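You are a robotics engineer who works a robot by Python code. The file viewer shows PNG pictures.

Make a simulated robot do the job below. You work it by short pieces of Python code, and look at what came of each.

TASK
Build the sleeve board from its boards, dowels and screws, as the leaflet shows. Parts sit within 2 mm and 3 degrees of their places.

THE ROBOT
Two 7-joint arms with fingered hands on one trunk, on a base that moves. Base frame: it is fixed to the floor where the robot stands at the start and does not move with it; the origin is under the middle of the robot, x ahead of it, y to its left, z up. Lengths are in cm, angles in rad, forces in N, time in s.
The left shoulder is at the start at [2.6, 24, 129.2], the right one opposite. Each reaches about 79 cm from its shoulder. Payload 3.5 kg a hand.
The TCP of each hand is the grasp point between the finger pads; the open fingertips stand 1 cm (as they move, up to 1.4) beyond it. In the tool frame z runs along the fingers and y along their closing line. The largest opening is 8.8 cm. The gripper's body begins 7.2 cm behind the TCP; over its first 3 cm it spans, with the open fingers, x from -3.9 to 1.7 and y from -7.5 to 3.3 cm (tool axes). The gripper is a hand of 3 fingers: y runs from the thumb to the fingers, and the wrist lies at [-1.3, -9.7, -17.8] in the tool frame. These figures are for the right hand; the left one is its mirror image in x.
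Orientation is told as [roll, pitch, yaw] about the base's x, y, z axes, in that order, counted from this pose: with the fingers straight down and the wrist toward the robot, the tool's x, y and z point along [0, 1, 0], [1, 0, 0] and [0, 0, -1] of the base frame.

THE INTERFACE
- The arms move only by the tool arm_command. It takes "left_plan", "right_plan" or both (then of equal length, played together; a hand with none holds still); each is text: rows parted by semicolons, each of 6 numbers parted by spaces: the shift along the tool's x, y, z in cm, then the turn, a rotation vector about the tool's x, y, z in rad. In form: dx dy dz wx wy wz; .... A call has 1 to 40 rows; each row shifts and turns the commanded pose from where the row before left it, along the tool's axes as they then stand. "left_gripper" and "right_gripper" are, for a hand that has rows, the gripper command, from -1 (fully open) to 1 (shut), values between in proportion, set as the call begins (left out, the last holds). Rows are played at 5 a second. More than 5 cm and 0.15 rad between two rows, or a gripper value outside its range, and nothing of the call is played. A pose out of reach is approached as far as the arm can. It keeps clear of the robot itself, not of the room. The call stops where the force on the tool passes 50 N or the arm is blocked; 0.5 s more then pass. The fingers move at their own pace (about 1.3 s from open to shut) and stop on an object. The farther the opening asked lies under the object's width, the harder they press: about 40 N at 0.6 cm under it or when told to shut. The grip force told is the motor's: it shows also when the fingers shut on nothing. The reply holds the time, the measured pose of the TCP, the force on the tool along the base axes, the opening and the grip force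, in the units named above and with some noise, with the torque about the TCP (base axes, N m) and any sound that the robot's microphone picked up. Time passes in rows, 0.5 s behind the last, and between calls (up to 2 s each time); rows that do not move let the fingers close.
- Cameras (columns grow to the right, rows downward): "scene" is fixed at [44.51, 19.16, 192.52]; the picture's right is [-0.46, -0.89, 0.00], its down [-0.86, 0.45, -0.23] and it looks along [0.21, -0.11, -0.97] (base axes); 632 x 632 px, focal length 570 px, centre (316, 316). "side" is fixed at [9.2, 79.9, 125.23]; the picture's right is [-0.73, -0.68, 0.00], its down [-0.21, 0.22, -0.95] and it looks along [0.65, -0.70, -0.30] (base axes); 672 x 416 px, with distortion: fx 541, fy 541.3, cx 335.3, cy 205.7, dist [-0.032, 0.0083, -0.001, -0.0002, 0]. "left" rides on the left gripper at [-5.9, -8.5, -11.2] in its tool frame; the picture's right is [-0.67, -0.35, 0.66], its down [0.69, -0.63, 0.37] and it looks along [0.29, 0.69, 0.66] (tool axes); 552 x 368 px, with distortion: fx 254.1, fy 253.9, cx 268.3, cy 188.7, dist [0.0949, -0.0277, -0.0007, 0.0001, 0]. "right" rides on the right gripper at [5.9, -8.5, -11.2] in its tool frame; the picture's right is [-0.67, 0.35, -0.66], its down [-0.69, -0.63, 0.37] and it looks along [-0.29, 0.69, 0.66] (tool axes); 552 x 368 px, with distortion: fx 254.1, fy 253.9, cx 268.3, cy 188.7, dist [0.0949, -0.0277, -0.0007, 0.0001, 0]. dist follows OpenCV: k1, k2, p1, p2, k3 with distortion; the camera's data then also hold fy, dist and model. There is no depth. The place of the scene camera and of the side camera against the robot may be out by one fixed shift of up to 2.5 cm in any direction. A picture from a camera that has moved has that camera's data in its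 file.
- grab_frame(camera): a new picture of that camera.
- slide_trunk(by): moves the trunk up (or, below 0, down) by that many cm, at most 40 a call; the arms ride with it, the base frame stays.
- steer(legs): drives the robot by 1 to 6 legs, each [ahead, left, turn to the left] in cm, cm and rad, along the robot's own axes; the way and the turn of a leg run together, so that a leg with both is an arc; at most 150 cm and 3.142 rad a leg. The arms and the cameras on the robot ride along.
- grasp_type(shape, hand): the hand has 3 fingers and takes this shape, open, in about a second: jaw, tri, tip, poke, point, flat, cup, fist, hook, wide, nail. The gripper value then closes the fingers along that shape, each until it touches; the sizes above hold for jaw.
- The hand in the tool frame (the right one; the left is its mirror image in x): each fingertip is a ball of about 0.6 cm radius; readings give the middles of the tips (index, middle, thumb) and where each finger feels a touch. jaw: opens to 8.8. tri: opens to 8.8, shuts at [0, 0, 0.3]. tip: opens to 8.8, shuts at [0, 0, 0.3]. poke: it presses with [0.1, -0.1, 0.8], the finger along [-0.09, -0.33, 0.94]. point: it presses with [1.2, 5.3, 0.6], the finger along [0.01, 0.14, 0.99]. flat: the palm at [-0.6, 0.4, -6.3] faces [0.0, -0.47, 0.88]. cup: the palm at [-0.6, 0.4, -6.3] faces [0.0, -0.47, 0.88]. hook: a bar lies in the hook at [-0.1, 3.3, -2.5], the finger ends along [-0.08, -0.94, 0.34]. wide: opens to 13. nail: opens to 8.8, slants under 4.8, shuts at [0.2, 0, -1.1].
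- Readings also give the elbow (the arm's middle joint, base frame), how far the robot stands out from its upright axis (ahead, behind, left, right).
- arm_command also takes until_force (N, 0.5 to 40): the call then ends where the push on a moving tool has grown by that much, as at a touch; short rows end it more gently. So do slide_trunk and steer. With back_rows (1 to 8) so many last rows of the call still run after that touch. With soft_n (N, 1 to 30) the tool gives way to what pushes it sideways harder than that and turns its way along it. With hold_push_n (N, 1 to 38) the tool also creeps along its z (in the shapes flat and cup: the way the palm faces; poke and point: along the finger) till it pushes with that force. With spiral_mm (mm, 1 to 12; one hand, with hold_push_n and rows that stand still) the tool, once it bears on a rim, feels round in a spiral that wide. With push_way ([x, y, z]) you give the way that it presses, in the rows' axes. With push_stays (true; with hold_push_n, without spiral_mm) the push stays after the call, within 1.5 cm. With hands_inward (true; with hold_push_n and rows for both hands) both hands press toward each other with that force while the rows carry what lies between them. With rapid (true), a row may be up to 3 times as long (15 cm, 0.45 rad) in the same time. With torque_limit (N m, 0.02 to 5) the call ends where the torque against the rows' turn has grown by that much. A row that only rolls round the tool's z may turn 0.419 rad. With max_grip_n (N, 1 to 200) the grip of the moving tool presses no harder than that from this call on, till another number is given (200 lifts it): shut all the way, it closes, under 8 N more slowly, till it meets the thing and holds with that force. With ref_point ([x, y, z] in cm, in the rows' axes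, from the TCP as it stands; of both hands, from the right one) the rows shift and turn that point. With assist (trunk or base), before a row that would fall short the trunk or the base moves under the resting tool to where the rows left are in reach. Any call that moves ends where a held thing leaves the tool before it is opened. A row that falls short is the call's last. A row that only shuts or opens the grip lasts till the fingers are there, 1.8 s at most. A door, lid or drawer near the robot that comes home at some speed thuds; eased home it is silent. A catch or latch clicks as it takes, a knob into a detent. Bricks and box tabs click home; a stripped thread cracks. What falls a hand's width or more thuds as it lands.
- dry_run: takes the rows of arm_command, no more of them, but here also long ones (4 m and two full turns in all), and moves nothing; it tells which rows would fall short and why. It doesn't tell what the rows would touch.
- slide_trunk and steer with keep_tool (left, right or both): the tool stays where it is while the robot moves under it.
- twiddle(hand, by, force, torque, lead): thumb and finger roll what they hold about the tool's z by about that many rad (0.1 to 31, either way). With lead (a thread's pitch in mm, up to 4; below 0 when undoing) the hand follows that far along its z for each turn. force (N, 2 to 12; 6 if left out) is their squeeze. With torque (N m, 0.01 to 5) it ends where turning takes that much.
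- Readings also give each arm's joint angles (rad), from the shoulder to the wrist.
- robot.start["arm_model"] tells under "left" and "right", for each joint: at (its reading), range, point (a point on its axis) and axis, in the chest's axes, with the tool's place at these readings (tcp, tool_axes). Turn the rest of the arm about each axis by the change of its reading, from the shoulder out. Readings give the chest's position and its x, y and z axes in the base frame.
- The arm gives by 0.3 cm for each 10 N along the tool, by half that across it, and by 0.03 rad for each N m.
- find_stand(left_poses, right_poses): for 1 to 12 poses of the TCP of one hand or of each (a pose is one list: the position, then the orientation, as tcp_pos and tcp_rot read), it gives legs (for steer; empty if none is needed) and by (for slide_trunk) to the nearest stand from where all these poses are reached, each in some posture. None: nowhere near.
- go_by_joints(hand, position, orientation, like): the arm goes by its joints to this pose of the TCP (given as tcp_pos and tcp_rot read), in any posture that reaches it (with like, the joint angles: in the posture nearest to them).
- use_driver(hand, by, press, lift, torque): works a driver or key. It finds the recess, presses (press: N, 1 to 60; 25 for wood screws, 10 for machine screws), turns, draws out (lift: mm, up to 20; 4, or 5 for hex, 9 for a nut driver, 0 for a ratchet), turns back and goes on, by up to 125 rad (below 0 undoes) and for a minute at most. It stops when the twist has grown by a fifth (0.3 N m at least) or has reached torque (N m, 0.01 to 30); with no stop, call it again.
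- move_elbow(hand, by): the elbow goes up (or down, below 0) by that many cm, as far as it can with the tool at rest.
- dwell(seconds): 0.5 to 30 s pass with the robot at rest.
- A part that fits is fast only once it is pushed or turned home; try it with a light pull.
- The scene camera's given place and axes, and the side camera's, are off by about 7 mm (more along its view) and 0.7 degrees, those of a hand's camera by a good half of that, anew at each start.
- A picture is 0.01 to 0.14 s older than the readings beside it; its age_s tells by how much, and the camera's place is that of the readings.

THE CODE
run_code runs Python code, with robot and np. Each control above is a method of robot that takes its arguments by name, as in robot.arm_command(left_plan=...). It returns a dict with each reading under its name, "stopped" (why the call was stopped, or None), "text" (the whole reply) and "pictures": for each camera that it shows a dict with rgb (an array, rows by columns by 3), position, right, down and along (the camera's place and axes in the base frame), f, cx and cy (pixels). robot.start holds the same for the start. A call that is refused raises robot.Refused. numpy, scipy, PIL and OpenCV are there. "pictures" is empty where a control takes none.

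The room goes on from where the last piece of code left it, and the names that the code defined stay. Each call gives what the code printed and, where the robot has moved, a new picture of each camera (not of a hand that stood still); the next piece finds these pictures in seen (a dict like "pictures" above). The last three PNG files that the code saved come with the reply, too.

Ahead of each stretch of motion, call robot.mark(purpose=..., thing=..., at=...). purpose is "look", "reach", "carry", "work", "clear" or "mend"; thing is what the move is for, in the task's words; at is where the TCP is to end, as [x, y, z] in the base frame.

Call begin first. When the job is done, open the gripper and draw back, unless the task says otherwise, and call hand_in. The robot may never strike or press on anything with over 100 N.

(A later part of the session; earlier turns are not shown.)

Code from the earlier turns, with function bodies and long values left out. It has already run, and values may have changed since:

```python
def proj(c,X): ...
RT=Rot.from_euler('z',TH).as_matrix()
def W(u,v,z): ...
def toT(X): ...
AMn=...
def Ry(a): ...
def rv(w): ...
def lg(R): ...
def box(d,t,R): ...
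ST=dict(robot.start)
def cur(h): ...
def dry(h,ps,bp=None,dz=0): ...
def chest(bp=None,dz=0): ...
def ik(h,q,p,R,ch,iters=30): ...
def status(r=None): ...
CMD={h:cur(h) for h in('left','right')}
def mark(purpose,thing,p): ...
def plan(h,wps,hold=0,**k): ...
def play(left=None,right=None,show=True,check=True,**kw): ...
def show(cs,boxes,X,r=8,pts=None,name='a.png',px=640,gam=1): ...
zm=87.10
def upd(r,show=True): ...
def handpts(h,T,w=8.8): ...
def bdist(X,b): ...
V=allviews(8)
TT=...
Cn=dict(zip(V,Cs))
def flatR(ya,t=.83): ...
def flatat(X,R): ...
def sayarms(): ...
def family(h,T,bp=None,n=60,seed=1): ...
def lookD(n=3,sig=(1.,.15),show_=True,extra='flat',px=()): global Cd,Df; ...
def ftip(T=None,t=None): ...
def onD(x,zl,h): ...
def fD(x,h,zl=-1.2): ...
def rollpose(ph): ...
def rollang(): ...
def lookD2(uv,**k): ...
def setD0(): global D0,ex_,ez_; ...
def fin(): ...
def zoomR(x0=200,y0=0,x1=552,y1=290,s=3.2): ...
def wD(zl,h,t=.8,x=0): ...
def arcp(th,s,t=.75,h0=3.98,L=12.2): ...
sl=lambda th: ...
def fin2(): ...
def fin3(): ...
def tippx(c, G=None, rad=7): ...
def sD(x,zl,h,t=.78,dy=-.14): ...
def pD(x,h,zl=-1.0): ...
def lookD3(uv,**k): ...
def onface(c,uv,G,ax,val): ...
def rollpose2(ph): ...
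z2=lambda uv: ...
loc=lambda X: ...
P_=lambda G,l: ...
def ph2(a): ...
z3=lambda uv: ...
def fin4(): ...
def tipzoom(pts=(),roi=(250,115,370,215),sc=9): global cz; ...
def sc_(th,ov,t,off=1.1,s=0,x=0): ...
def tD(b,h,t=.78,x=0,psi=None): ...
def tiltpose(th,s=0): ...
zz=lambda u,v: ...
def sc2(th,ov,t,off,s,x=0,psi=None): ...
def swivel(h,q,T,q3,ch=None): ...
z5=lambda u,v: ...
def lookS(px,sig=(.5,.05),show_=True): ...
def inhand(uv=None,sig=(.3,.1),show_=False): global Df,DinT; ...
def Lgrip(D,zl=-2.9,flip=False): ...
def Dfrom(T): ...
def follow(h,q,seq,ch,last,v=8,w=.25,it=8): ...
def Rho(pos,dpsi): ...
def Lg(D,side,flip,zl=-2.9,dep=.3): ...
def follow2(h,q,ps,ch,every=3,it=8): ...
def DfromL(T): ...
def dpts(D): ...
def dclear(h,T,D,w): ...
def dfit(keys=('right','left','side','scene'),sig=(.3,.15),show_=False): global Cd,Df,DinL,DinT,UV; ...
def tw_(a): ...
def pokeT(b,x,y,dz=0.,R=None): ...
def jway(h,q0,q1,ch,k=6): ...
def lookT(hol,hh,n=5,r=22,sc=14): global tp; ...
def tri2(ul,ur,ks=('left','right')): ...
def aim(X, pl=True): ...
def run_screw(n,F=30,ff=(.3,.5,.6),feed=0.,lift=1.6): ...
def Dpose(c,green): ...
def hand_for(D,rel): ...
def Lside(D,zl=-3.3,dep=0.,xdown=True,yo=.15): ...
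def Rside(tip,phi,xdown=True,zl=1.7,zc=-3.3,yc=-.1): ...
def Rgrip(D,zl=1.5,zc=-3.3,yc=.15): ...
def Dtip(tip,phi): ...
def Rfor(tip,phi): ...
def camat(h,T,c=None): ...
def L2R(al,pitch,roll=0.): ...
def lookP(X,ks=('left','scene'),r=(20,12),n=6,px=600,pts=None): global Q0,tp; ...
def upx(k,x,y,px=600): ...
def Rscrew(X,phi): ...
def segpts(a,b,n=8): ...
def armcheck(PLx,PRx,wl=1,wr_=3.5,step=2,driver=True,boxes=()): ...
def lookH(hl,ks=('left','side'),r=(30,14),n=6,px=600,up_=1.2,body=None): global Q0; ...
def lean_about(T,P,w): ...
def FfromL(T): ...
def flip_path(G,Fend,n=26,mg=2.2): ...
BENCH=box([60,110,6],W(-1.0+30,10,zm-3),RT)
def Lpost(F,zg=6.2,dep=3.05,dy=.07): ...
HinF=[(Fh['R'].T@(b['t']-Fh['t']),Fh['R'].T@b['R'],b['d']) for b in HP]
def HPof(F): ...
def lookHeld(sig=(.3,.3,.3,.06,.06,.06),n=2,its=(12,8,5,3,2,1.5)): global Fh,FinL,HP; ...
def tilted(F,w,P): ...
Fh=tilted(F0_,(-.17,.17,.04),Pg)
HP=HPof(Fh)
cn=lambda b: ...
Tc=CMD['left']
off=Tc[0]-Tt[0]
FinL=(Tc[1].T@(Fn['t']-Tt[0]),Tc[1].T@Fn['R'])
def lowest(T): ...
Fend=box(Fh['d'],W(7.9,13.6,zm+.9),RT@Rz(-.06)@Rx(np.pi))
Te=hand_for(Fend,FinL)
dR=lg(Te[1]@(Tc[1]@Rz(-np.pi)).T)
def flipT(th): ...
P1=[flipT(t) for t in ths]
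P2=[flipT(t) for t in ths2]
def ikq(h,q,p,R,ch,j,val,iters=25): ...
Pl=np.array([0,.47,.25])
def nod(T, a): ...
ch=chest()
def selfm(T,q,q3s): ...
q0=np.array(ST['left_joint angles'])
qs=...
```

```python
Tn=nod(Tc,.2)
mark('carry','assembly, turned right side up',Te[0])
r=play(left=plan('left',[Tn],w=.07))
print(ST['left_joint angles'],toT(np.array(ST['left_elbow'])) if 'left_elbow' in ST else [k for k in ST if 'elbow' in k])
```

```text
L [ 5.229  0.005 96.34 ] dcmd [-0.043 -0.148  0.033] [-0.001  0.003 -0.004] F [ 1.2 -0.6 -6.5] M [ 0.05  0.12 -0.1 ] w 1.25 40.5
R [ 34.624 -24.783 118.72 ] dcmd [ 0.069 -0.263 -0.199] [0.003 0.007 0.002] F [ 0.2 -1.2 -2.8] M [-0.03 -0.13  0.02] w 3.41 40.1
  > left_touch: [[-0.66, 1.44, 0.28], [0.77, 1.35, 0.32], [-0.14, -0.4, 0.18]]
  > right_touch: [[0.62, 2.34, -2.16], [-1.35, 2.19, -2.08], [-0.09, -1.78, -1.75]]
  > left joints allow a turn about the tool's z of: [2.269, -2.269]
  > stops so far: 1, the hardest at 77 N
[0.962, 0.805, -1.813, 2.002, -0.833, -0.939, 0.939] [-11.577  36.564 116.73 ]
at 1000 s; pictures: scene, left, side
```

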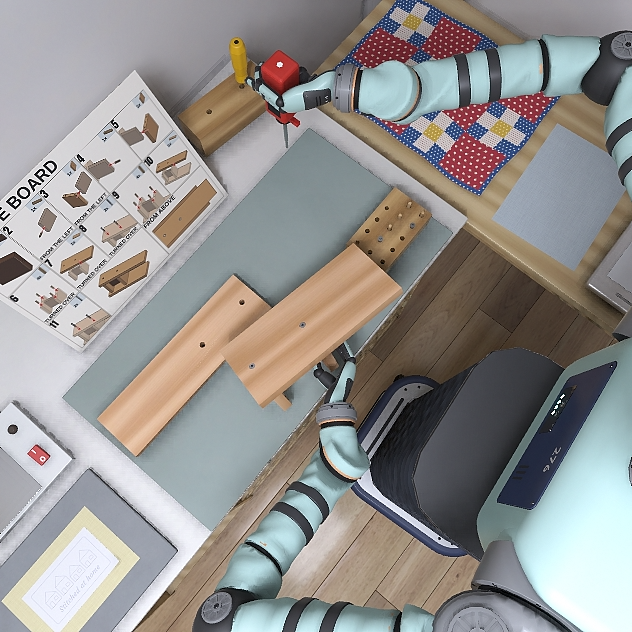

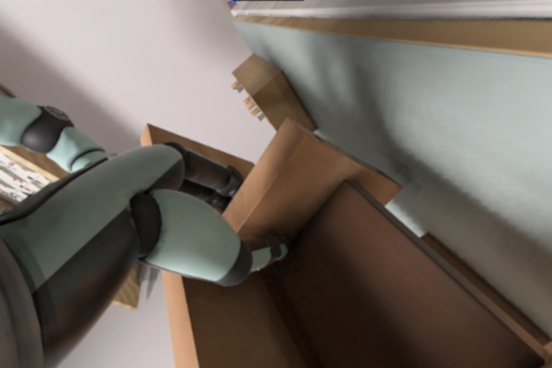

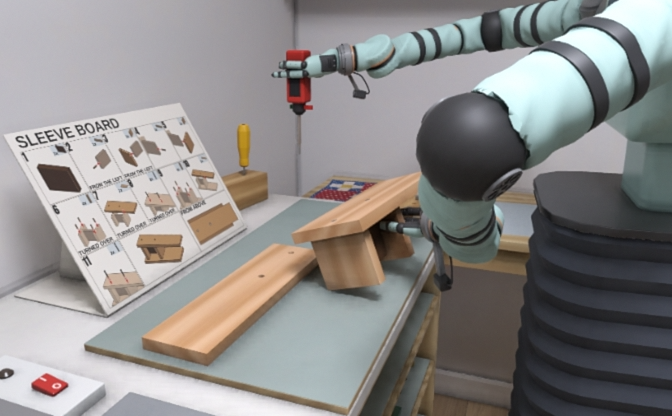

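```python
FinL_prev=FinL
lookHeld(sig=(.3,.3,.3,.1,.1,.1))
print('axes',Fh['R'].T@RT,'low',[round(cn(b)[:,2].min()-zm,2) for b in [Fh]+HP])
print(ST['left_fingertips'])
```

```text
foot [ 8.128 -1.984 98.78 ] -0.223
  left [ 5.503 -0.051 96.261] [ 0.231 -0.204 -0.046] [[-0.53, 1.69, 0.38], [0.82, 1.74, 0.33], [-0.22, -0.67, 0.24]]
  right [ 34.624 -24.783 118.72 ] [ 0.069 -0.263 -0.199] [[0.37, 2.82, 0.64], [-1.03, 0.28, -0.12], [-0.14, -1.22, -0.09]]
turn in hand [ 0.006 -0.158 -0.049] tips [[-1.38, -0.14, -3.86], [-1.64, -0.26, -2.54], [-1.68, 2.19, -3.47]]
axes [[ 0.914 -0.207 -0.35 ]
 [ 0.201  0.978 -0.056]
 [ 0.354 -0.019  0.935]] low [np.float64(7.71), np.float64(0.52), np.float64(2.39), np.float64(-0.07)]
[[-0.53, 1.69, 0.38], [0.82, 1.74, 0.33], [-0.22, -0.67, 0.24]]
at 1000 s; pictures: a.png
```

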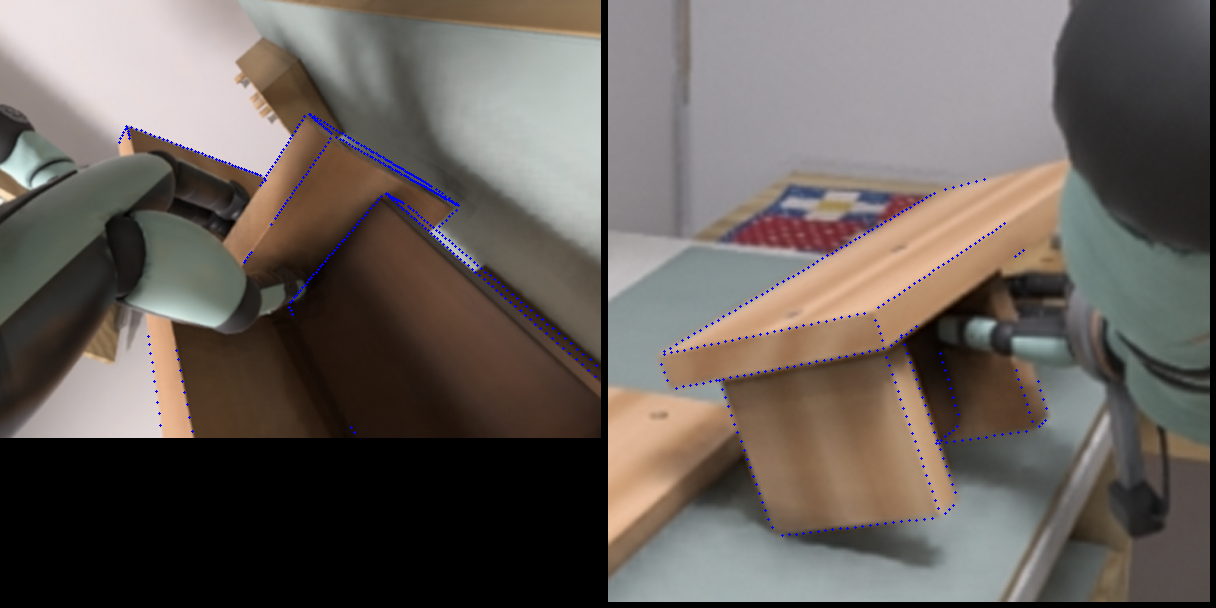

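```python
r=robot.move_elbow(hand='left',by=-16.); upd(r,False); status(r)
print(ST['left_joint angles'],toT(np.array(ST['left_elbow'])))
```

```text
L [ 5.222  0.04  96.35 ] dcmd [-0.049 -0.113  0.043] [-0.002  0.005 -0.005] F [ 0.5  0.5 -7.1] M [ 0.06  0.12 -0.04] w 1.25 39.8
R [ 34.628 -24.773 118.73 ] dcmd [ 0.073 -0.253 -0.189] [0.003 0.007 0.002] F [-0.   0.7 -3. ] M [ 0.01 -0.12  0.01] w 3.41 39.7
  > left_touch: [[-0.6, 1.31, 0.28], [0.87, 1.41, 0.32], [-0.1, -0.46, 0.18]]
  > left hand out of reach, approached as far as the arm can: row 1
  > right_touch: [[0.63, 2.28, -2.15], [-1.35, 2.18, -2.09], [-0.09, -1.82, -1.71]]
  > stops so far: 1, the hardest at 77 N
[0.166, 0.609, -0.867, 1.986, 0.08, -0.209, -0.925] [-28.971  34.321 103.51 ]
at 1002 s; pictures: scene, side
```

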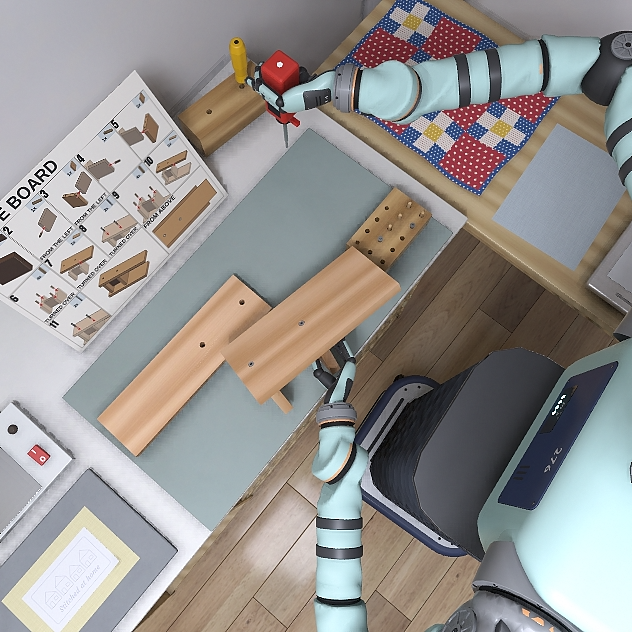

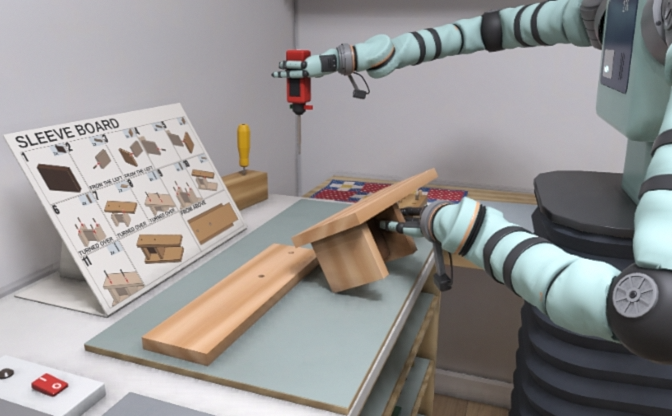

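```python
lookHeld(sig=(.3,.3,.3,.1,.1,.1))
print('axes',Fh['R'].T@RT,'low',[round(cn(b)[:,2].min()-zm,2) for b in [Fh]+HP])
print(ST['left_fingertips'])
FinL_now=FinL; FinL=FinL_prev
for a_end in (0,):
  for fade in (10,20,30,60,90):
    ths=np.r_[2,6,12,np.arange(19,181,7)]; PP=[nod(flipT(t),.2*max(0,1-t/fade)) for t in ths]
    print(fade,dry('left',PP).split('\n')[0])
FinL=FinL_now
```

```text
foot [ 8.417 -2.122 98.39 ] -0.209
  left [ 5.502  0.07  96.463] [ 0.23  -0.083  0.156] [[-0.64, 1.57, 0.28], [0.82, 1.74, 0.33], [-0.14, -0.65, 0.24]]
  right [ 34.628 -24.773 118.73 ] [ 0.073 -0.253 -0.189] [[0.37, 2.82, 0.64], [-1.03, 0.28, -0.12], [-0.14, -1.22, -0.09]]
turn in hand [ 0.006 -0.128  0.03 ] tips [[-1.52, 0.07, -3.78], [-1.88, -0.14, -2.37], [-1.77, 2.27, -3.27]]
axes [[ 0.865 -0.183 -0.468]
 [ 0.197  0.98  -0.02 ]
 [ 0.462 -0.075  0.884]] low [np.float64(7.14), np.float64(0.14), np.float64(2.75), np.float64(-0.06)]
[[-0.64, 1.57, 0.28], [0.82, 1.74, 0.33], [-0.14, -0.65, 0.24]]
10 every row is in reach
20 every row is in reach
30 every row is in reach
60 every row is in reach
90 every row is in reach
at 1002 s; pictures: scene, side, a.png
```

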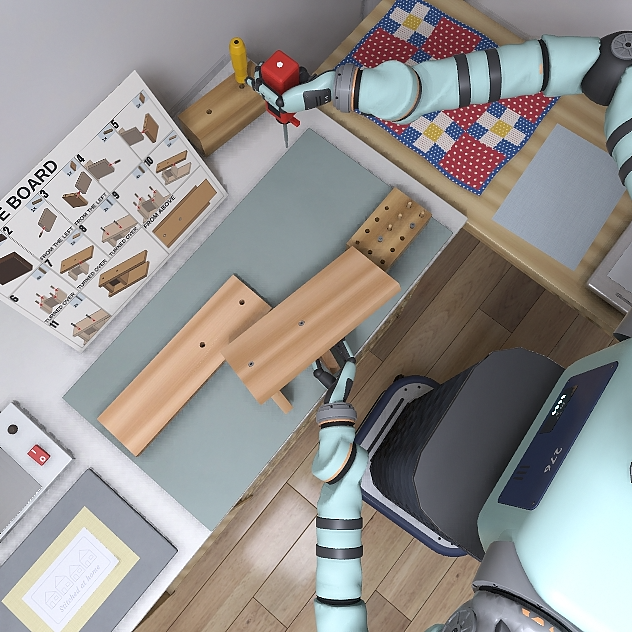

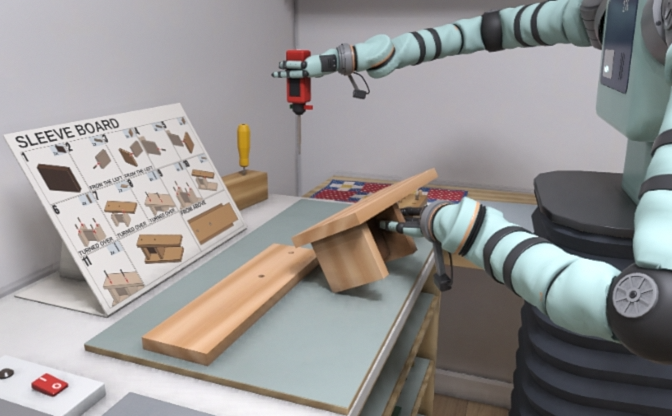

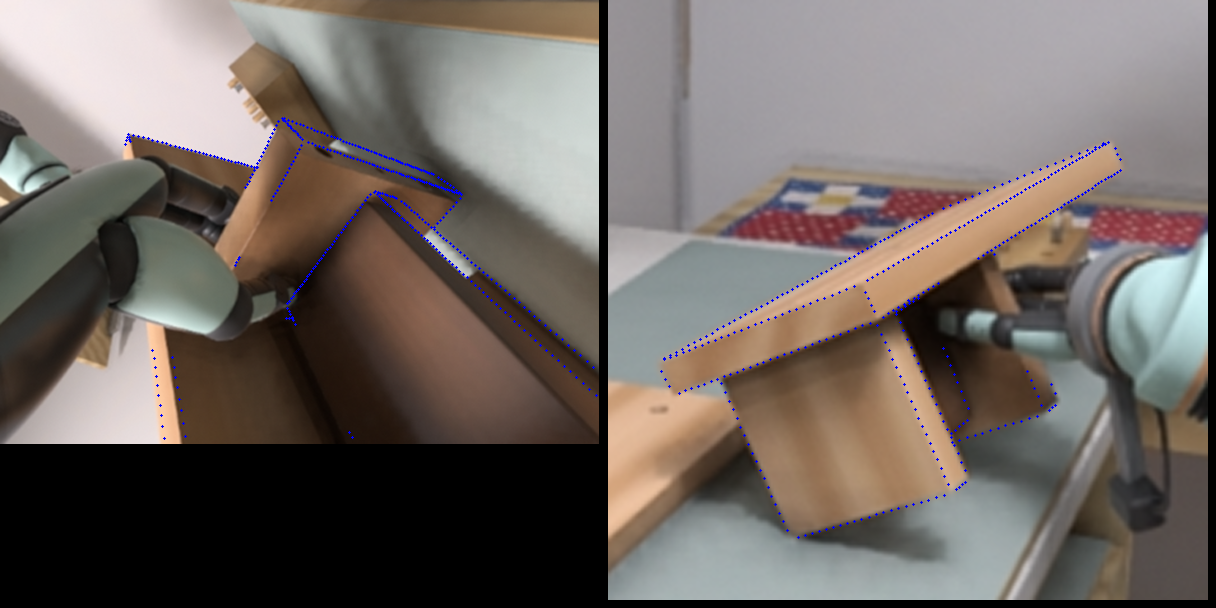

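```python
Tn0=CMD['left']; Tt0=TT['left']; off2=Tn0[0]-Tt0[0]; dRt=Tn0[1].T@Tt0[1]
print('off2',off2@RT,'dRt',lg(dRt),'rel',lg(FinL[1]@FinL_prev[1].T))
FinL=FinL_prev; base_={t:flipT(t) for t in np.arange(0,180.1,.5)}; FinL=FinL_now
cB=cn(HP[2]); iB=np.argmin(cB[:,2]); cornB=cB[iB]; cL=Tt0[1].T@(cornB-Tt0[0]); print('corner',toT(cornB),cL)
from scipy.interpolate import PchipInterpolator as PI
aS=PI([0,15,35,90,160,180],[.2,.1,0,0,-.27,-.286]); mS=PI([0,35,55,72,120,145,165,180],[-.06,0,.35,1.0,1.1,.6,.25,.15])
def flip2(th):
    b=base_[round(th*2)/2]; R=b[1]@Ry(-float(aS(th))); Rt=R@dRt
    v=toT(b[0]-off)[1]+(toT(Tt0[0])[1]-toT(base_[0][0]-off)[1])*max(0,1-th/30)
    R35=base_[35][1]@dRt; u35=toT(cornB-R35@cL)[0]
    u=toT(cornB-Rt@cL)[0] if th<=35 else u35+(5.6-u35)*float(PI([35,60,120,180],[0,.05,.9,1])(th))
    p=W(u,v,0); p[2]=zm-lowest((p,Rt))+float(mS(th))
    return p+off2,R
ths1=[1,4,8,13,19,25,31,38,45,52,59,66,73,80,86,90,92]; ths2=[95,101,108,115,122,129,136,143,150,156,162,167,172,176,179,180]
P1=[flip2(t) for t in ths1]; P2=[flip2(t) for t in ths2]
print('start',toT(flip2(0)[0]),toT(Tn0[0]),lg(flip2(0)[1]@Tn0[1].T))
qq=np.array(ST['left_joint angles'])
for t,T in zip(ths1+ths2,P1+P2):
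    Tr=(T[0]-off2,T[1]@dRt); F=FfromL(Tr); X,r_=handpts('left',Tr,1.3); C=np.concatenate([cn(b) for b in [F]+HPof(F)]); CT=np.array([toT(c) for c in C])
    qq,e,_,el,wr=ik('left',qq,*T,ch,10); S=segpts(el,wr)
    print(t,np.round(toT(T[0]),1),'corner',np.round(toT(Tr[0]+Tr[1]@cL),1),'low',np.round(CT[np.argmin(CT[:,2])],1),'u',np.round([CT[:,0].min(),CT[:,0].max()],1),'bench %.1f'%(bdist(X,BENCH)-r_).min(),'arm-foot %.1f'%(bdist(S,F)-5).min(),np.round(qq,1))
print(dry('left',P1+P2))
```

```text
off2 [-0.23   0.083 -0.156] dRt [-0.008 -0.002  0.017] rel [ 0.017 -0.285 -0.019]
corner [10.683 10.549 87.053] [ -8.723 -11.109   5.07 ]
start [ 5.271  0.153 96.307] [ 5.271  0.153 96.307] [0. 0. 0.]
1 [ 5.2  0.3 96.5] corner [10.7 10.5 87.1] low [10.7 10.5 87.1] u [-0.6 17.4] bench 4.9 arm-foot 9.9 [ 0.2  0.6 -0.9  2.   0.1 -0.2 -0.9]
4 [ 5.1  0.6 97. ] corner [10.7 10.2 87.1] low [10.7 10.2 87.1] u [-0.8 17.3] bench 4.8 arm-foot 9.9 [ 0.1  0.6 -0.8  2.   0.1 -0.1 -0.9]
8 [ 5.   1.  97.6] corner [10.7  9.9 87.1] low [10.7  9.9 87.1] u [-0.9 17.1] bench 4.6 arm-foot 9.9 [ 0.1  0.6 -0.8  2.   0.  -0.  -1. ]
13 [ 4.9  1.5 98.3] corner [10.7  9.4 87.1] low [10.7  9.4 87.1] u [-1. 17.] bench 4.4 arm-foot 9.9 [ 0.1  0.6 -0.8  1.9  0.   0.1 -1. ]
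19 [ 4.8  2.4 99. ] corner [10.7  9.2 87.1] low [10.7  9.2 87.1] u [-1.1 16.8] bench 4.2 arm-foot 9.9 [ 0.   0.6 -0.7  1.9  0.   0.2 -1. ]
25 [ 4.6  3.6 99.6] corner [10.7  9.1 87.1] low [10.7  9.1 87.1] u [-1.3 16.5] bench 3.9 arm-foot 9.9 [-0.   0.5 -0.7  1.9  0.   0.4 -1. ]
31 [  4.6   4.8 100.1] corner [10.7  9.  87.1] low [10.7  9.  87.1] u [-1.2 16.4] bench 3.8 arm-foot 9.9 [-0.   0.5 -0.7  1.9  0.   0.5 -1. ]
38 [  4.7   6.3 100.6] corner [10.6  8.9 87.1] low [10.6  8.9 87.1] u [-0.9 16.3] bench 3.8 arm-foot 9.9 [-0.1  0.5 -0.6  1.8  0.   0.6 -1. ]
45 [  4.7   7.8 101.1] corner [10.3  8.8 87.2] low [10.3  8.8 87.2] u [-0.6 16.2] bench 4.0 arm-foot 9.9 [-0.1  0.5 -0.6  1.8  0.1  0.7 -0.9]
52 [  4.7   9.2 101.3] corner [10.1  8.5 87.4] low [10.1  8.5 87.4] u [-0.6 16. ] bench 4.3 arm-foot 9.9 [-0.1  0.5 -0.6  1.8  0.1  0.8 -0.9]
59 [  4.7  10.5 101.5] corner [ 9.8  8.1 87.6] low [ 9.8  8.1 87.6] u [-0.6 15.8] bench 4.5 arm-foot 9.9 [-0.1  0.5 -0.6  1.8  0.1  0.9 -0.9]
66 [  4.8  11.3 101.5] corner [ 9.6  7.2 87.9] low [ 9.6  7.2 87.9] u [-0.6 15.6] bench 4.7 arm-foot 9.9 [-0.1  0.5 -0.6  1.7  0.2  0.9 -0.8]
73 [  4.8  11.7 101.2] corner [ 9.4  6.  88.1] low [ 9.4  6.  88.1] u [-0.5 15.5] bench 4.8 arm-foot 9.9 [-0.1  0.5 -0.6  1.7  0.2  1.  -0.8]
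80 [  4.9  12.  100.9] corner [ 9.3  4.8 88.6] low [14.6 12.5 88.1] u [-0.4 15.3] bench 5.0 arm-foot 9.9 [-0.1  0.4 -0.6  1.7  0.2  1.  -0.8]
86 [  5.   12.  101.3] corner [ 9.2  3.6 89.7] low [ 2.6 16.6 88.2] u [-0.4 15.2] bench 5.6 arm-foot 9.9 [-0.1  0.4 -0.6  1.7  0.3  1.1 -0.7]
90 [  5.   12.  101.6] corner [ 9.2  2.8 90.5] low [ 3.3 17.3 88.2] u [-0.3 15.1] bench 6.1 arm-foot 9.9 [-0.1  0.4 -0.6  1.7  0.3  1.1 -0.7]
92 [  5.   12.  101.7] corner [ 9.1  2.4 91. ] low [ 3.3 16.8 88.2] u [-0.2 15.1] bench 6.3 arm-foot 9.9 [-0.1  0.4 -0.6  1.7  0.3  1.1 -0.7]
95 [  5.1  12.  102. ] corner [ 9.1  1.9 91.7] low [ 3.2 16.1 88.2] u [-0.2 15. ] bench 6.8 arm-foot 9.9 [-0.1  0.3 -0.6  1.7  0.3  1.1 -0.7]
101 [  5.2  12.  102.3] corner [ 9.2  0.9 93.1] low [ 3.  14.6 88.2] u [-0.  14.9] bench 7.1 arm-foot 9.9 [-0.1  0.3 -0.6  1.7  0.4  1.1 -0.7]
108 [  5.2  12.  102.5] corner [ 9.4 -0.1 94.5] low [ 2.7 12.8 88.2] u [ 0.1 15. ] bench 7.4 arm-foot 9.8 [-0.2  0.2 -0.6  1.7  0.5  1.1 -0.7]
115 [  5.3  12.  102.4] corner [ 9.6 -0.8 95.8] low [ 2.3 11.  88.2] u [ 0.2 15.3] bench 7.8 arm-foot 9.8 [-0.2  0.2 -0.6  1.7  0.5  1.1 -0.7]
122 [  5.3  12.  102. ] corner [ 9.9 -1.4 96.9] low [ 2.   9.2 88.2] u [ 0.3 15.4] bench 8.0 arm-foot 9.8 [-0.2  0.1 -0.6  1.8  0.6  1.1 -0.7]
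129 [  5.3  12.  101.4] corner [10.2 -1.8 97.7] low [ 1.6  7.5 88.1] u [ 0.5 15.5] bench 8.2 arm-foot 9.8 [-0.2  0.1 -0.5  1.8  0.7  1.1 -0.7]
136 [  5.3  12.  100.4] corner [10.5 -2.  98.1] low [ 1.2  5.8 87.9] u [ 0.7 15.6] bench 8.2 arm-foot 9.8 [-0.2  0.  -0.5  1.8  0.7  1.1 -0.7]
143 [ 5.3 12.  99.2] corner [10.8 -2.1 98.4] low [ 0.9  4.3 87.8] u [ 0.6 15.6] bench 8.1 arm-foot 9.8 [-0.3 -0.  -0.5  1.8  0.8  1.1 -0.7]
150 [ 5.4 12.  97.9] corner [11.  -2.  98.6] low [ 0.6  2.9 87.6] u [ 0.5 15.6] bench 7.9 arm-foot 9.8 [-0.3 -0.1 -0.5  1.8  0.9  1.1 -0.7]
156 [ 5.4 12.  96.7] corner [11.2 -1.8 98.6] low [ 0.5  1.8 87.5] u [ 0.3 15.5] bench 7.6 arm-foot 9.8 [-0.3 -0.1 -0.5  1.8  1.   1.1 -0.7]
162 [ 5.4 12.  95.4] corner [11.4 -1.6 98.6] low [ 0.4  0.9 87.4] u [ 0.3 15.5] bench 7.1 arm-foot 9.8 [-0.3 -0.1 -0.5  1.7  1.1  1.1 -0.7]
167 [ 5.4 12.  94.2] corner [11.5 -1.2 98.5] low [ 0.3  0.2 87.3] u [ 0.2 15.5] bench 6.0 arm-foot 9.8 [-0.3 -0.1 -0.5  1.7  1.1  1.1 -0.7]
172 [ 5.4 12.  93.1] corner [11.6 -0.8 98.4] low [ 0.2 -0.4 87.3] u [ 0.2 15.4] bench 4.7 arm-foot 9.8 [-0.3 -0.1 -0.5  1.7  1.2  1.1 -0.6]
176 [ 5.4 12.  92.1] corner [11.6 -0.4 98.3] low [ 0.2 -0.8 87.3] u [ 0.2 15.4] bench 3.7 arm-foot 9.8 [-0.3 -0.1 -0.5  1.7  1.3  1.1 -0.6]
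179 [ 5.4 12.  91.4] corner [11.7 -0.1 98.1] low [ 0.2 -1.  87.3] u [ 0.2 15.3] bench 2.9 arm-foot 9.8 [-0.2 -0.1 -0.5  1.7  1.3  1.1 -0.6]
180 [ 5.4 12.  91.3] corner [11.7  0.  98.2] low [ 2.3 28.8 87.3] u [ 0.2 15.3] bench 2.8 arm-foot 9.8 [-0.2 -0.1 -0.5  1.7  1.4  1.1 -0.6]
every row is in reach
left fingertips at the last pose, as now bent (base frame): [[56.4, 23.7, 91.8], [56.0, 23.6, 90.4], [56.8, 21.4, 91.3]]
at 1002 s; pictures: scene, side
```

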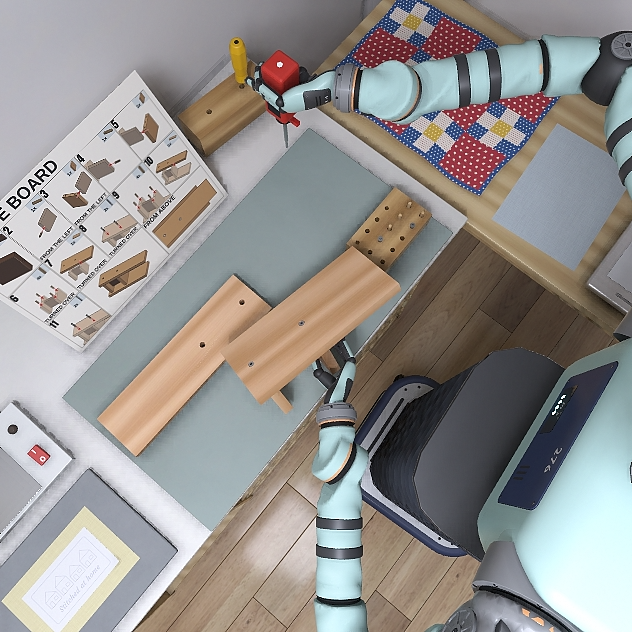

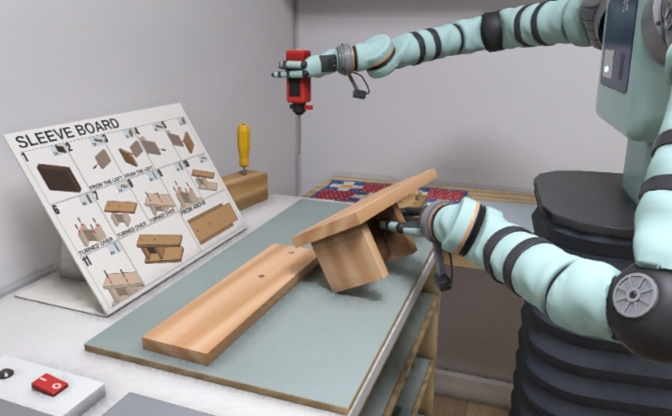

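```python
mark('carry','assembly, turned right side up',P2[-1][0])
r=play(left=P1)
print(ST['left_joint angles'],ST['left_fingertips'])
```

```text
L [  5.047  12.024 101.69 ] dcmd [ 0.003 -0.019 -0.057] [-0.001  0.005 -0.002] F [ 0.3  0.2 -7.2] M [-0.12  0.19 -0.02] w 1.22 39.4
R [ 34.578 -24.763 118.76 ] dcmd [ 0.023 -0.243 -0.159] [0.    0.006 0.001] F [ 0.3 -0.4 -3. ] M [-0.03 -0.1   0.  ] w 3.47 40.0
  > left_touch: [[-0.48, 1.13, 0.15], [0.98, 1.46, 0.25], [0.37, -0.55, 0.26]]
  > right_touch: [[0.51, 2.31, -2.09], [-1.3, 2.18, -2.1], [-0.17, -1.81, -1.69]]
  > left joints allow a turn about the tool's z of: [6.283, -1.396]
  > stops so far: 1, the hardest at 77 N
[-0.145, 0.346, -0.559, 1.714, 0.297, 1.04, -0.689] [[-0.6, 1.29, 0.26], [0.96, 1.74, 0.31], [0.5, -0.89, 0.09]]
at 1006 s; pictures: scene, left, side
```

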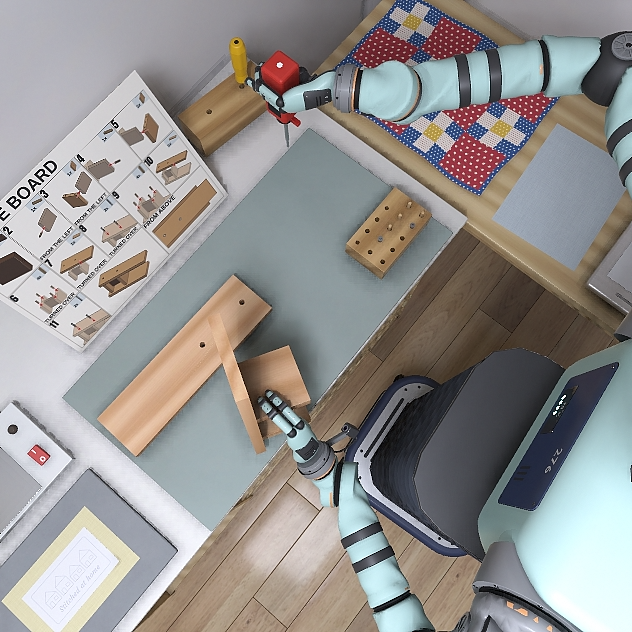

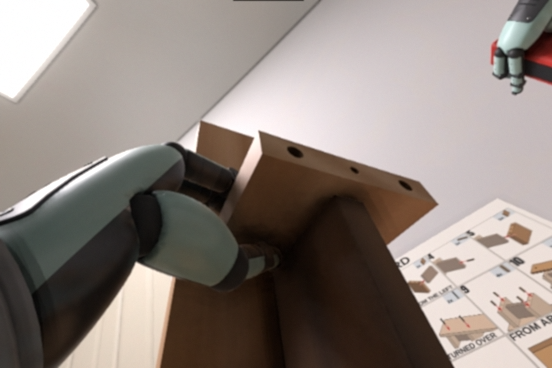

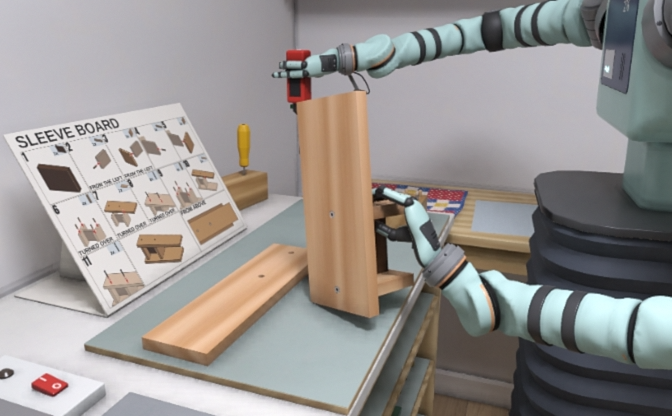

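```python
FinL_45=FinL
lookHeld(sig=(.5,.5,.5,.15,.15,.15),its=(25,18,12,8,5,3,2,1.5))
print('axes',Fh['R'].T@RT,'low',[round(cn(b)[:,2].min()-zm,2) for b in [Fh]+HP])
show([Cn['left'],Cn['side'],Cn['scene']],[Fh]+HP,P_(Fh,(0,0,-2)),r=18,px=520)
```

```text
foot [  8.456  14.079 102.798] -0.527
  left [  5.309  12.133 101.512] [ 0.265  0.09  -0.235] [[-0.6, 1.29, 0.26], [0.96, 1.74, 0.31], [0.5, -0.89, 0.09]]
  right [ 34.578 -24.763 118.76 ] [ 0.023 -0.243 -0.159] [[0.48, 2.93, 0.7], [-1.03, 0.28, -0.12], [-0.14, -1.22, -0.09]]
turn in hand [-0.012 -0.104  0.017] tips [[-1.28, 0.06, -3.67], [-1.81, -0.41, -2.21], [-1.94, 2.21, -2.72]]
axes [[ 0.864 -0.502  0.046]
 [ 0.02  -0.056 -0.998]
 [ 0.504  0.863 -0.038]] low [np.float64(0.38), np.float64(13.23), np.float64(4.46), np.float64(2.45)]
at 1007 s; pictures: a.png
```

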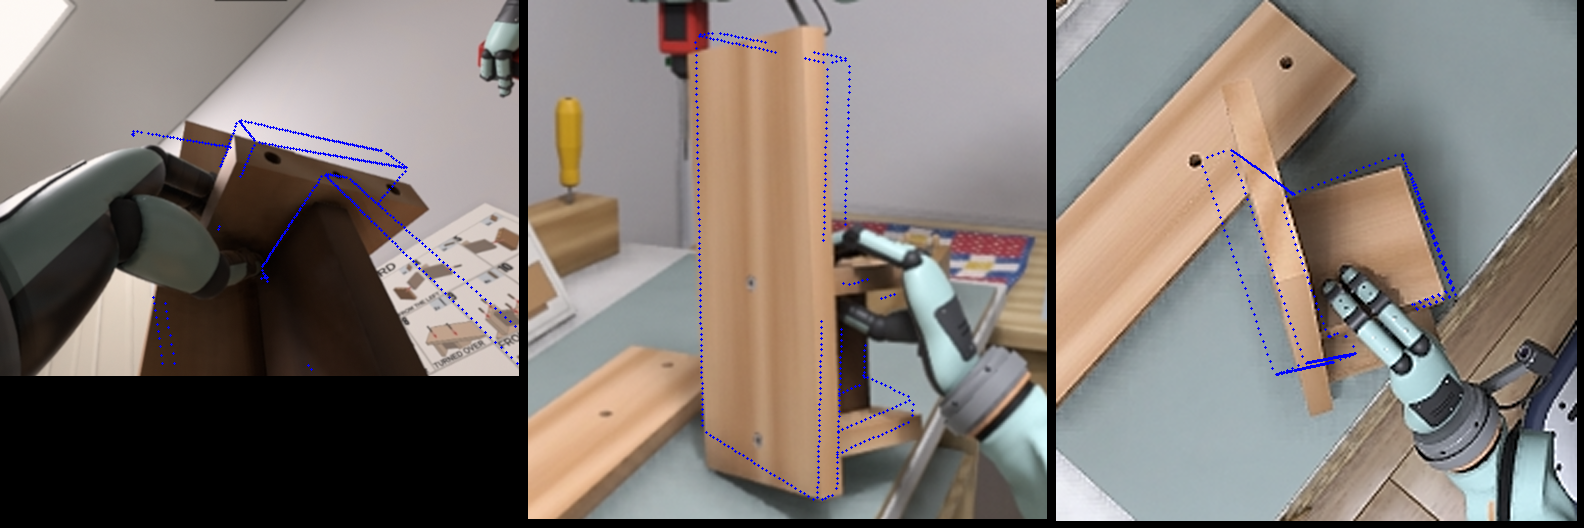

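```python
from scipy.optimize import least_squares
print(Fh['d'],[(np.round(t,2),d) for t,R,d in HinF])
hx,hy,hz=np.array(Fh['d'])/2
tA,RA_,dA=HinF[0]
Cs0=V
obs=[('side',(hx,-hy,hz),(298,101)),('side',(-hx,-hy,hz),(357,92)),('side',(hx,hy,hz),(310,304)),('side',(-hx,hy,hz),(370,318)),
     ('scene',(hx,-hy,hz),(209,312)),('scene',(-hx,hy,hz),(254,452)),('scene',(5,tA[1]-.9,-hz-9),(290,346)),('scene',(-5,tA[1]-.9,-hz-9),(310,401)),
     ('left',(-5,tA[1]+.9,-hz-9),(261,152)),('left',(-5,tA[1]-.9,-hz-9),(260,131)),('left',(5,tA[1]+.9,-hz-9),(437,204)),('left',(-hx,-hy,-hz),(200,122))]
def resid(x):
    F=box(Fh['d'],Fh['t']+x[:3],rv(x[3:])@Fh['R'])
    return np.concatenate([np.array(proj(V[c],P_(F,l))).ravel()[:2]-px for c,l,px in obs])
s=least_squares(resid,np.zeros(6),loss='soft_l1',f_scale=3); print(s.x,np.round(resid(s.x),1))
Fg=box(Fh['d'],Fh['t']+s.x[:3],rv(s.x[3:])@Fh['R']); Tt=cur('left'); FinL=(Tt[1].T@(Fg['t']-Tt[0]),Tt[1].T@Fg['R'])
lookHeld(sig=(.3,.3,.3,.04,.04,.04),its=(5,3,2,1.5))
print('axes',Fh['R'].T@RT,'low',[round(cn(b)[:,2].min()-zm,2) for b in [Fh]+HP],'rel to level',lg(FinL[1]@FinL_prev[1].T))
show([Cn['left'],Cn['side'],Cn['scene']],[Fh]+HP,P_(Fh,(0,0,-2)),r=18,px=520)
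```

```text
[13.    30.     1.799] [(array([-0.02,  1.38, -5.41]), array([10. ,  9. ,  1.8])), (array([-0.03,  6.78, -5.41]), array([1.8, 7. , 9. ])), (array([-0.05, 12.18, -5.41]), array([10. ,  9. ,  1.8]))]
[ 0.385  0.312  0.363  0.153  0.232 -0.004] [-1.   0.9 -1.8 -1.9  0.5 -2.9 -1.7 -0.6 -1.   5.   2.1  2.2 -0.5 -0.6  0.7 -0.5  0.8  2.  -2.2 -0.9  1.7 -0.3  0.1 -2.3]
foot [  8.955  14.092 103.077] -0.553
  left [  5.152  12.074 101.698] [ 0.108  0.031 -0.049] [[-0.6, 1.29, 0.26], [0.96, 1.74, 0.31], [0.5, -0.89, 0.09]]
  right [ 34.578 -24.763 118.76 ] [ 0.023 -0.243 -0.159] [[0.48, 2.93, 0.7], [-1.03, 0.28, -0.12], [-0.14, -1.22, -0.09]]
turn in hand [ 0.003 -0.038  0.026] tips [[-1.64, -0.03, -4.14], [-2.3, -0.13, -2.66], [-1.73, 2.34, -3.54]]
axes [[ 0.83  -0.512 -0.22 ]
 [-0.125  0.213 -0.969]
 [ 0.543  0.832  0.113]] low [np.float64(-0.1), np.float64(11.53), np.float64(3.82), np.float64(1.07)] rel to level [ 0.238 -0.415  0.2  ]
at 1007 s; pictures: a.png
```

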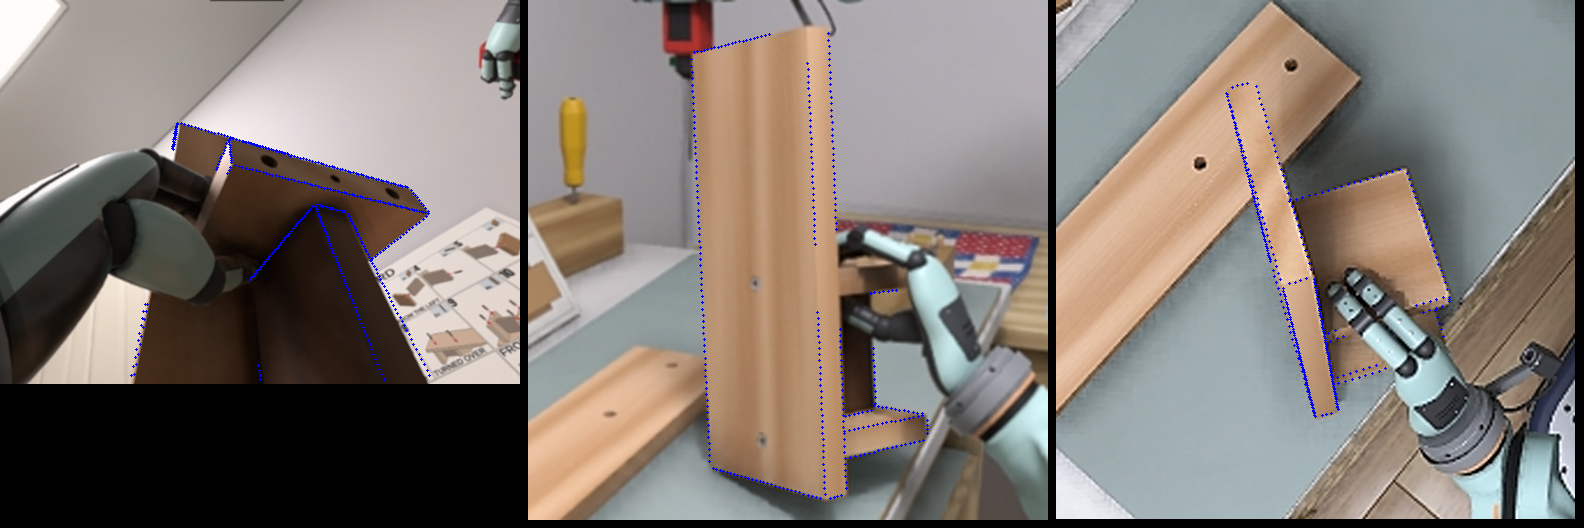

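```python
Tn1=CMD['left']; Tt1=TT['left']; off3=Tn1[0]-Tt1[0]; dR1=Tn1[1].T@Tt1[1]; FinL90=FinL
pinL=Fh['R'].T@(Tt1[0]+Tt1[1]@Pl-Fh['t']); print('pinch in foot',pinL,'Fend',toT(Fend['t']),Fend['R'].T@RT)
FinN=Ry(-.415)@FinL_prev[1]; dl=lg(FinL90[1]@FinN.T); print('tilt',dl)
cF=np.array([hx,hy,hz]); Cend=P_(Fend,cF); C0=P_(Fh,cF); print(toT(C0),toT(Cend))
axF=Fend['R'][:,0]
def Rnom(th): return rv(axF*np.radians(180-th))@Fend['R']
print('y axis at 90',Rnom(90)[:,1]@RT)
Rn0=Tt1[1]@FinN; d0=lg(Rn0@Rnom(92).T); print('d0',d0@RT)
thL=128.
def flip3(th):
    s=min(1,(th-92)/(thL-92)); e=s*s*(3-2*s)
    Rn=rv(d0*(1-e))@Rnom(th); RH=Rn@FinN.T
    b=float(np.clip((th-thL+2)/32,0,1)); b=b*b*(3-2*b)
    RA=RH@rv(dl*(1-b))@FinN
    C=C0+(Cend-C0)*float(PI([0,.12,.85,1],[0,.03,.96,1])(s)); F=box(Fh['d'],C-RA@cF,RA)
    lo=min(cn(b_)[:,2].min() for b_ in [F]+HPof(F)); F['t']=F['t']+[0,0,zm-lo+float(PI([0,.15,.4,.75,1],[-.1,.6,1.1,.9,0])(s))]
    P=P_(F,pinL); return (P-RH@Pl+off3,RH@dR1.T),F
ths3=[93,95,98,101,104,107,110,113,116,119,122,125,128,132,137,142,148,154,160,165,170,174,177,179,180]
P3=[flip3(t)[0] for t in ths3]; print('start',toT(flip3(92)[0][0]),toT(Tn1[0]),lg(flip3(92)[0][1]@Tn1[1].T))
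qq=np.array(ST['left_joint angles']); prev=Tn1
for t,T in zip(ths3,P3):
    F=flip3(t)[1]; Tr=(T[0]-off3,T[1]@dR1); X,r_=handpts('left',Tr,1.3); C=np.concatenate([cn(b) for b in [F]+HPof(F)]); CT=np.array([toT(c) for c in C])
    qq,e,_,el,wr=ik('left',qq,*T,ch,10); S=segpts(el,wr)
    print(t,np.round(toT(T[0]),1),'step %.1f %.2f'%(np.linalg.norm(T[0]-prev[0]),np.linalg.norm(lg(T[1]@prev[1].T))),'low',np.round(CT[np.argmin(CT[:,2])],1),'u',np.round([CT[:,0].min(),CT[:,0].max()],1),'bench %.1f'%(bdist(X,BENCH)-r_).min(),'wr',np.round(toT(wr)),'el',np.round(toT(el)),np.round(qq,1)); prev=T
print(dry('left',P3))
```

```text
pinch in foot [-1.702  0.893 -3.727] Fend [ 7.9   13.6   88.013] [[ 0.998 -0.06   0.   ]
 [-0.06  -0.998  0.   ]
 [-0.    -0.    -1.   ]]
tilt [ 0.191 -0.003  0.243]
[12.959 14.712 87.214] [13.489 -1.763 87.114]
y axis at 90 [-0. -0. -1.]
d0 [-0.01  -0.051 -0.493]
start [  5.044  12.043 101.75 ] [  5.044  12.043 101.747] [0. 0. 0.]
93 [  5.2  12.2 102. ] step 0.3 0.02 low [12.  13.1 87.2] u [-2.2 17. ] bench 6.8 wr [-12.  15.  92.] el [-37.  27. 100.] [-0.1  0.3 -0.6  1.7  0.3  1.  -0.7]
95 [  5.5  12.3 102.4] step 0.6 0.04 low [12.  12.9 87.5] u [-2.1 17.6] bench 7.3 wr [-12.  15.  93.] el [-38.  27. 100.] [-0.1  0.3 -0.5  1.7  0.4  1.  -0.7]
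98 [  6.   12.2 102.9] step 0.7 0.06 low [12.1 12.3 87.8] u [-1.9 18.6] bench 7.9 wr [-12.  14.  94.] el [-38.  26. 100.] [-0.2  0.3 -0.5  1.8  0.4  0.9 -0.7]
101 [  6.5  11.4 103.4] step 1.1 0.07 low [13.  12.5 88. ] u [-1.6 19.6] bench 8.4 wr [-12.  12.  95.] el [-38.  23.  99.] [-0.2  0.2 -0.5  1.8  0.5  0.9 -0.7]
104 [  7.1  10.  103.8] step 1.6 0.07 low [13.1 10.7 88.2] u [-1.2 20.5] bench 8.9 wr [-12.  10.  96.] el [-38.  20.  99.] [-0.2  0.1 -0.5  1.8  0.5  0.9 -0.8]
107 [  7.6   8.2 104. ] step 1.9 0.08 low [13.2  8.5 88.2] u [-0.7 21.3] bench 9.3 wr [-11.   6.  97.] el [-38.  17.  99.] [-0.2  0.  -0.5  1.8  0.5  0.9 -0.9]
110 [  8.    6.3 104.1] step 2.0 0.08 low [13.2  6.2 88.2] u [-0.1 21.9] bench 9.6 wr [-11.   3.  97.] el [-37.  14.  99.] [-0.2 -0.1 -0.5  1.7  0.5  0.9 -1. ]
113 [  8.4   4.5 104.1] step 1.9 0.08 low [13.3  3.9 88.2] u [ 0.4 22.3] bench 9.7 wr [-10.  -0.  98.] el [-37.  11. 100.] [-0.2 -0.2 -0.5  1.7  0.5  1.  -1. ]
116 [  8.7   2.9 104.1] step 1.6 0.08 low [13.4  1.8 88.1] u [ 0.9 22.5] bench 9.8 wr [-10.  -3.  98.] el [-36.   9. 100.] [-0.2 -0.3 -0.5  1.6  0.5  1.  -1.1]
119 [  8.9   1.8 104. ] step 1.1 0.07 low [13.4  0.1 88. ] u [ 0.9 22.6] bench 9.9 wr [-9. -6. 99.] el [-35.   7. 101.] [-0.1 -0.3 -0.6  1.6  0.5  1.1 -1.2]
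122 [  9.    1.4 103.8] step 0.5 0.07 low [13.5 -1.  87.8] u [ 0.9 22.5] bench 10.0 wr [-9. -7. 99.] el [-34.   6. 101.] [-0.1 -0.4 -0.6  1.5  0.5  1.2 -1.2]
125 [  9.    1.6 103.3] step 0.5 0.06 low [13.5 -1.5 87.5] u [ 1.  22.4] bench 10.0 wr [-9. -7. 99.] el [-34.   6. 101.] [-0.1 -0.4 -0.6  1.5  0.5  1.3 -1.2]
128 [  9.    2.1 102.8] step 0.8 0.05 low [13.5 -1.8 87.1] u [ 1.  22.3] bench 9.9 wr [-9. -7. 99.] el [-34.   7. 101.] [-0.1 -0.4 -0.6  1.5  0.6  1.3 -1.2]
132 [  8.8   3.3 102.4] step 1.3 0.07 low [13.5 -1.8 87.1] u [ 0.9 21.8] bench 10.2 wr [ -9.  -6. 100.] el [-34.   8. 101.] [-0.1 -0.3 -0.6  1.6  0.7  1.3 -1.2]
137 [  8.2   4.9 101.5] step 1.9 0.09 low [13.5 -1.8 87.1] u [ 0.8 20.5] bench 10.2 wr [-10.  -5. 100.] el [-35.   9. 100.] [-0.1 -0.3 -0.6  1.6  0.8  1.3 -1.2]
142 [  7.3   6.3 100.5] step 2.0 0.09 low [13.5 -1.8 87.1] u [ 0.6 18.9] bench 10.0 wr [-10.  -4. 100.] el [-36.  10. 100.] [-0.1 -0.2 -0.6  1.7  0.9  1.3 -1.2]
148 [ 6.4  7.7 99. ] step 2.3 0.10 low [13.5 -1.8 87.1] u [ 0.5 16.9] bench 9.7 wr [-11.  -2.  99.] el [-37.  11. 100.] [-0.2 -0.2 -0.6  1.7  1.   1.3 -1.1]
154 [ 5.7  8.9 97.5] step 2.0 0.10 low [13.5 -1.8 87.1] u [ 0.5 15.5] bench 9.0 wr [-12.  -1.  99.] el [-37.  12. 100.] [-0.2 -0.1 -0.6  1.7  1.1  1.3 -1.1]
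160 [ 5.6  9.9 96.3] step 1.6 0.10 low [ 0.5 -1.  87.1] u [ 0.5 15.2] bench 7.9 wr [-12.   0.  99.] el [-38.  13.  99.] [-0.2 -0.1 -0.6  1.8  1.2  1.3 -1.1]
165 [ 5.7 10.7 95.3] step 1.3 0.09 low [ 0.5 -1.  87.1] u [ 0.5 15.2] bench 6.9 wr [-12.   1.  99.] el [-38.  14.  99.] [-0.2 -0.1 -0.6  1.8  1.3  1.3 -1. ]
170 [ 5.7 11.3 94.2] step 1.3 0.09 low [ 0.5 -1.  87.1] u [ 0.5 15.3] bench 5.7 wr [-12.   2.  99.] el [-38.  15.  99.] [-0.2 -0.  -0.6  1.8  1.3  1.3 -1. ]
174 [ 5.7 11.8 93.3] step 1.0 0.07 low [ 0.5 -1.  87.1] u [ 0.5 15.3] bench 4.7 wr [-12.   3.  98.] el [-38.  16.  99.] [-0.2 -0.  -0.6  1.8  1.4  1.3 -0.9]
177 [ 5.7 12.1 92.6] step 0.8 0.05 low [ 0.5 -1.  87.1] u [ 0.5 15.3] bench 3.9 wr [-12.   4.  98.] el [-38.  17.  99.] [-0.2 -0.  -0.6  1.8  1.5  1.3 -0.9]
179 [ 5.8 12.3 92.1] step 0.5 0.03 low [ 0.5 -1.  87.1] u [ 0.5 15.3] bench 3.4 wr [-12.   4.  98.] el [-37.  17.  99.] [-0.2  0.  -0.6  1.8  1.5  1.3 -0.9]
180 [ 5.8 12.3 91.9] step 0.3 0.02 low [ 2.3 29.  87.1] u [ 0.5 15.3] bench 3.2 wr [-12.   4.  98.] el [-37.  17.  99.] [-0.2  0.  -0.6  1.8  1.5  1.3 -0.9]
every row is in reach
left fingertips at the last pose, as now bent (base frame): [[56.7, 23.7, 92.3], [56.1, 23.9, 91.0], [56.9, 21.4, 91.4]]
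at 1007 s; pictures: scene, side
```

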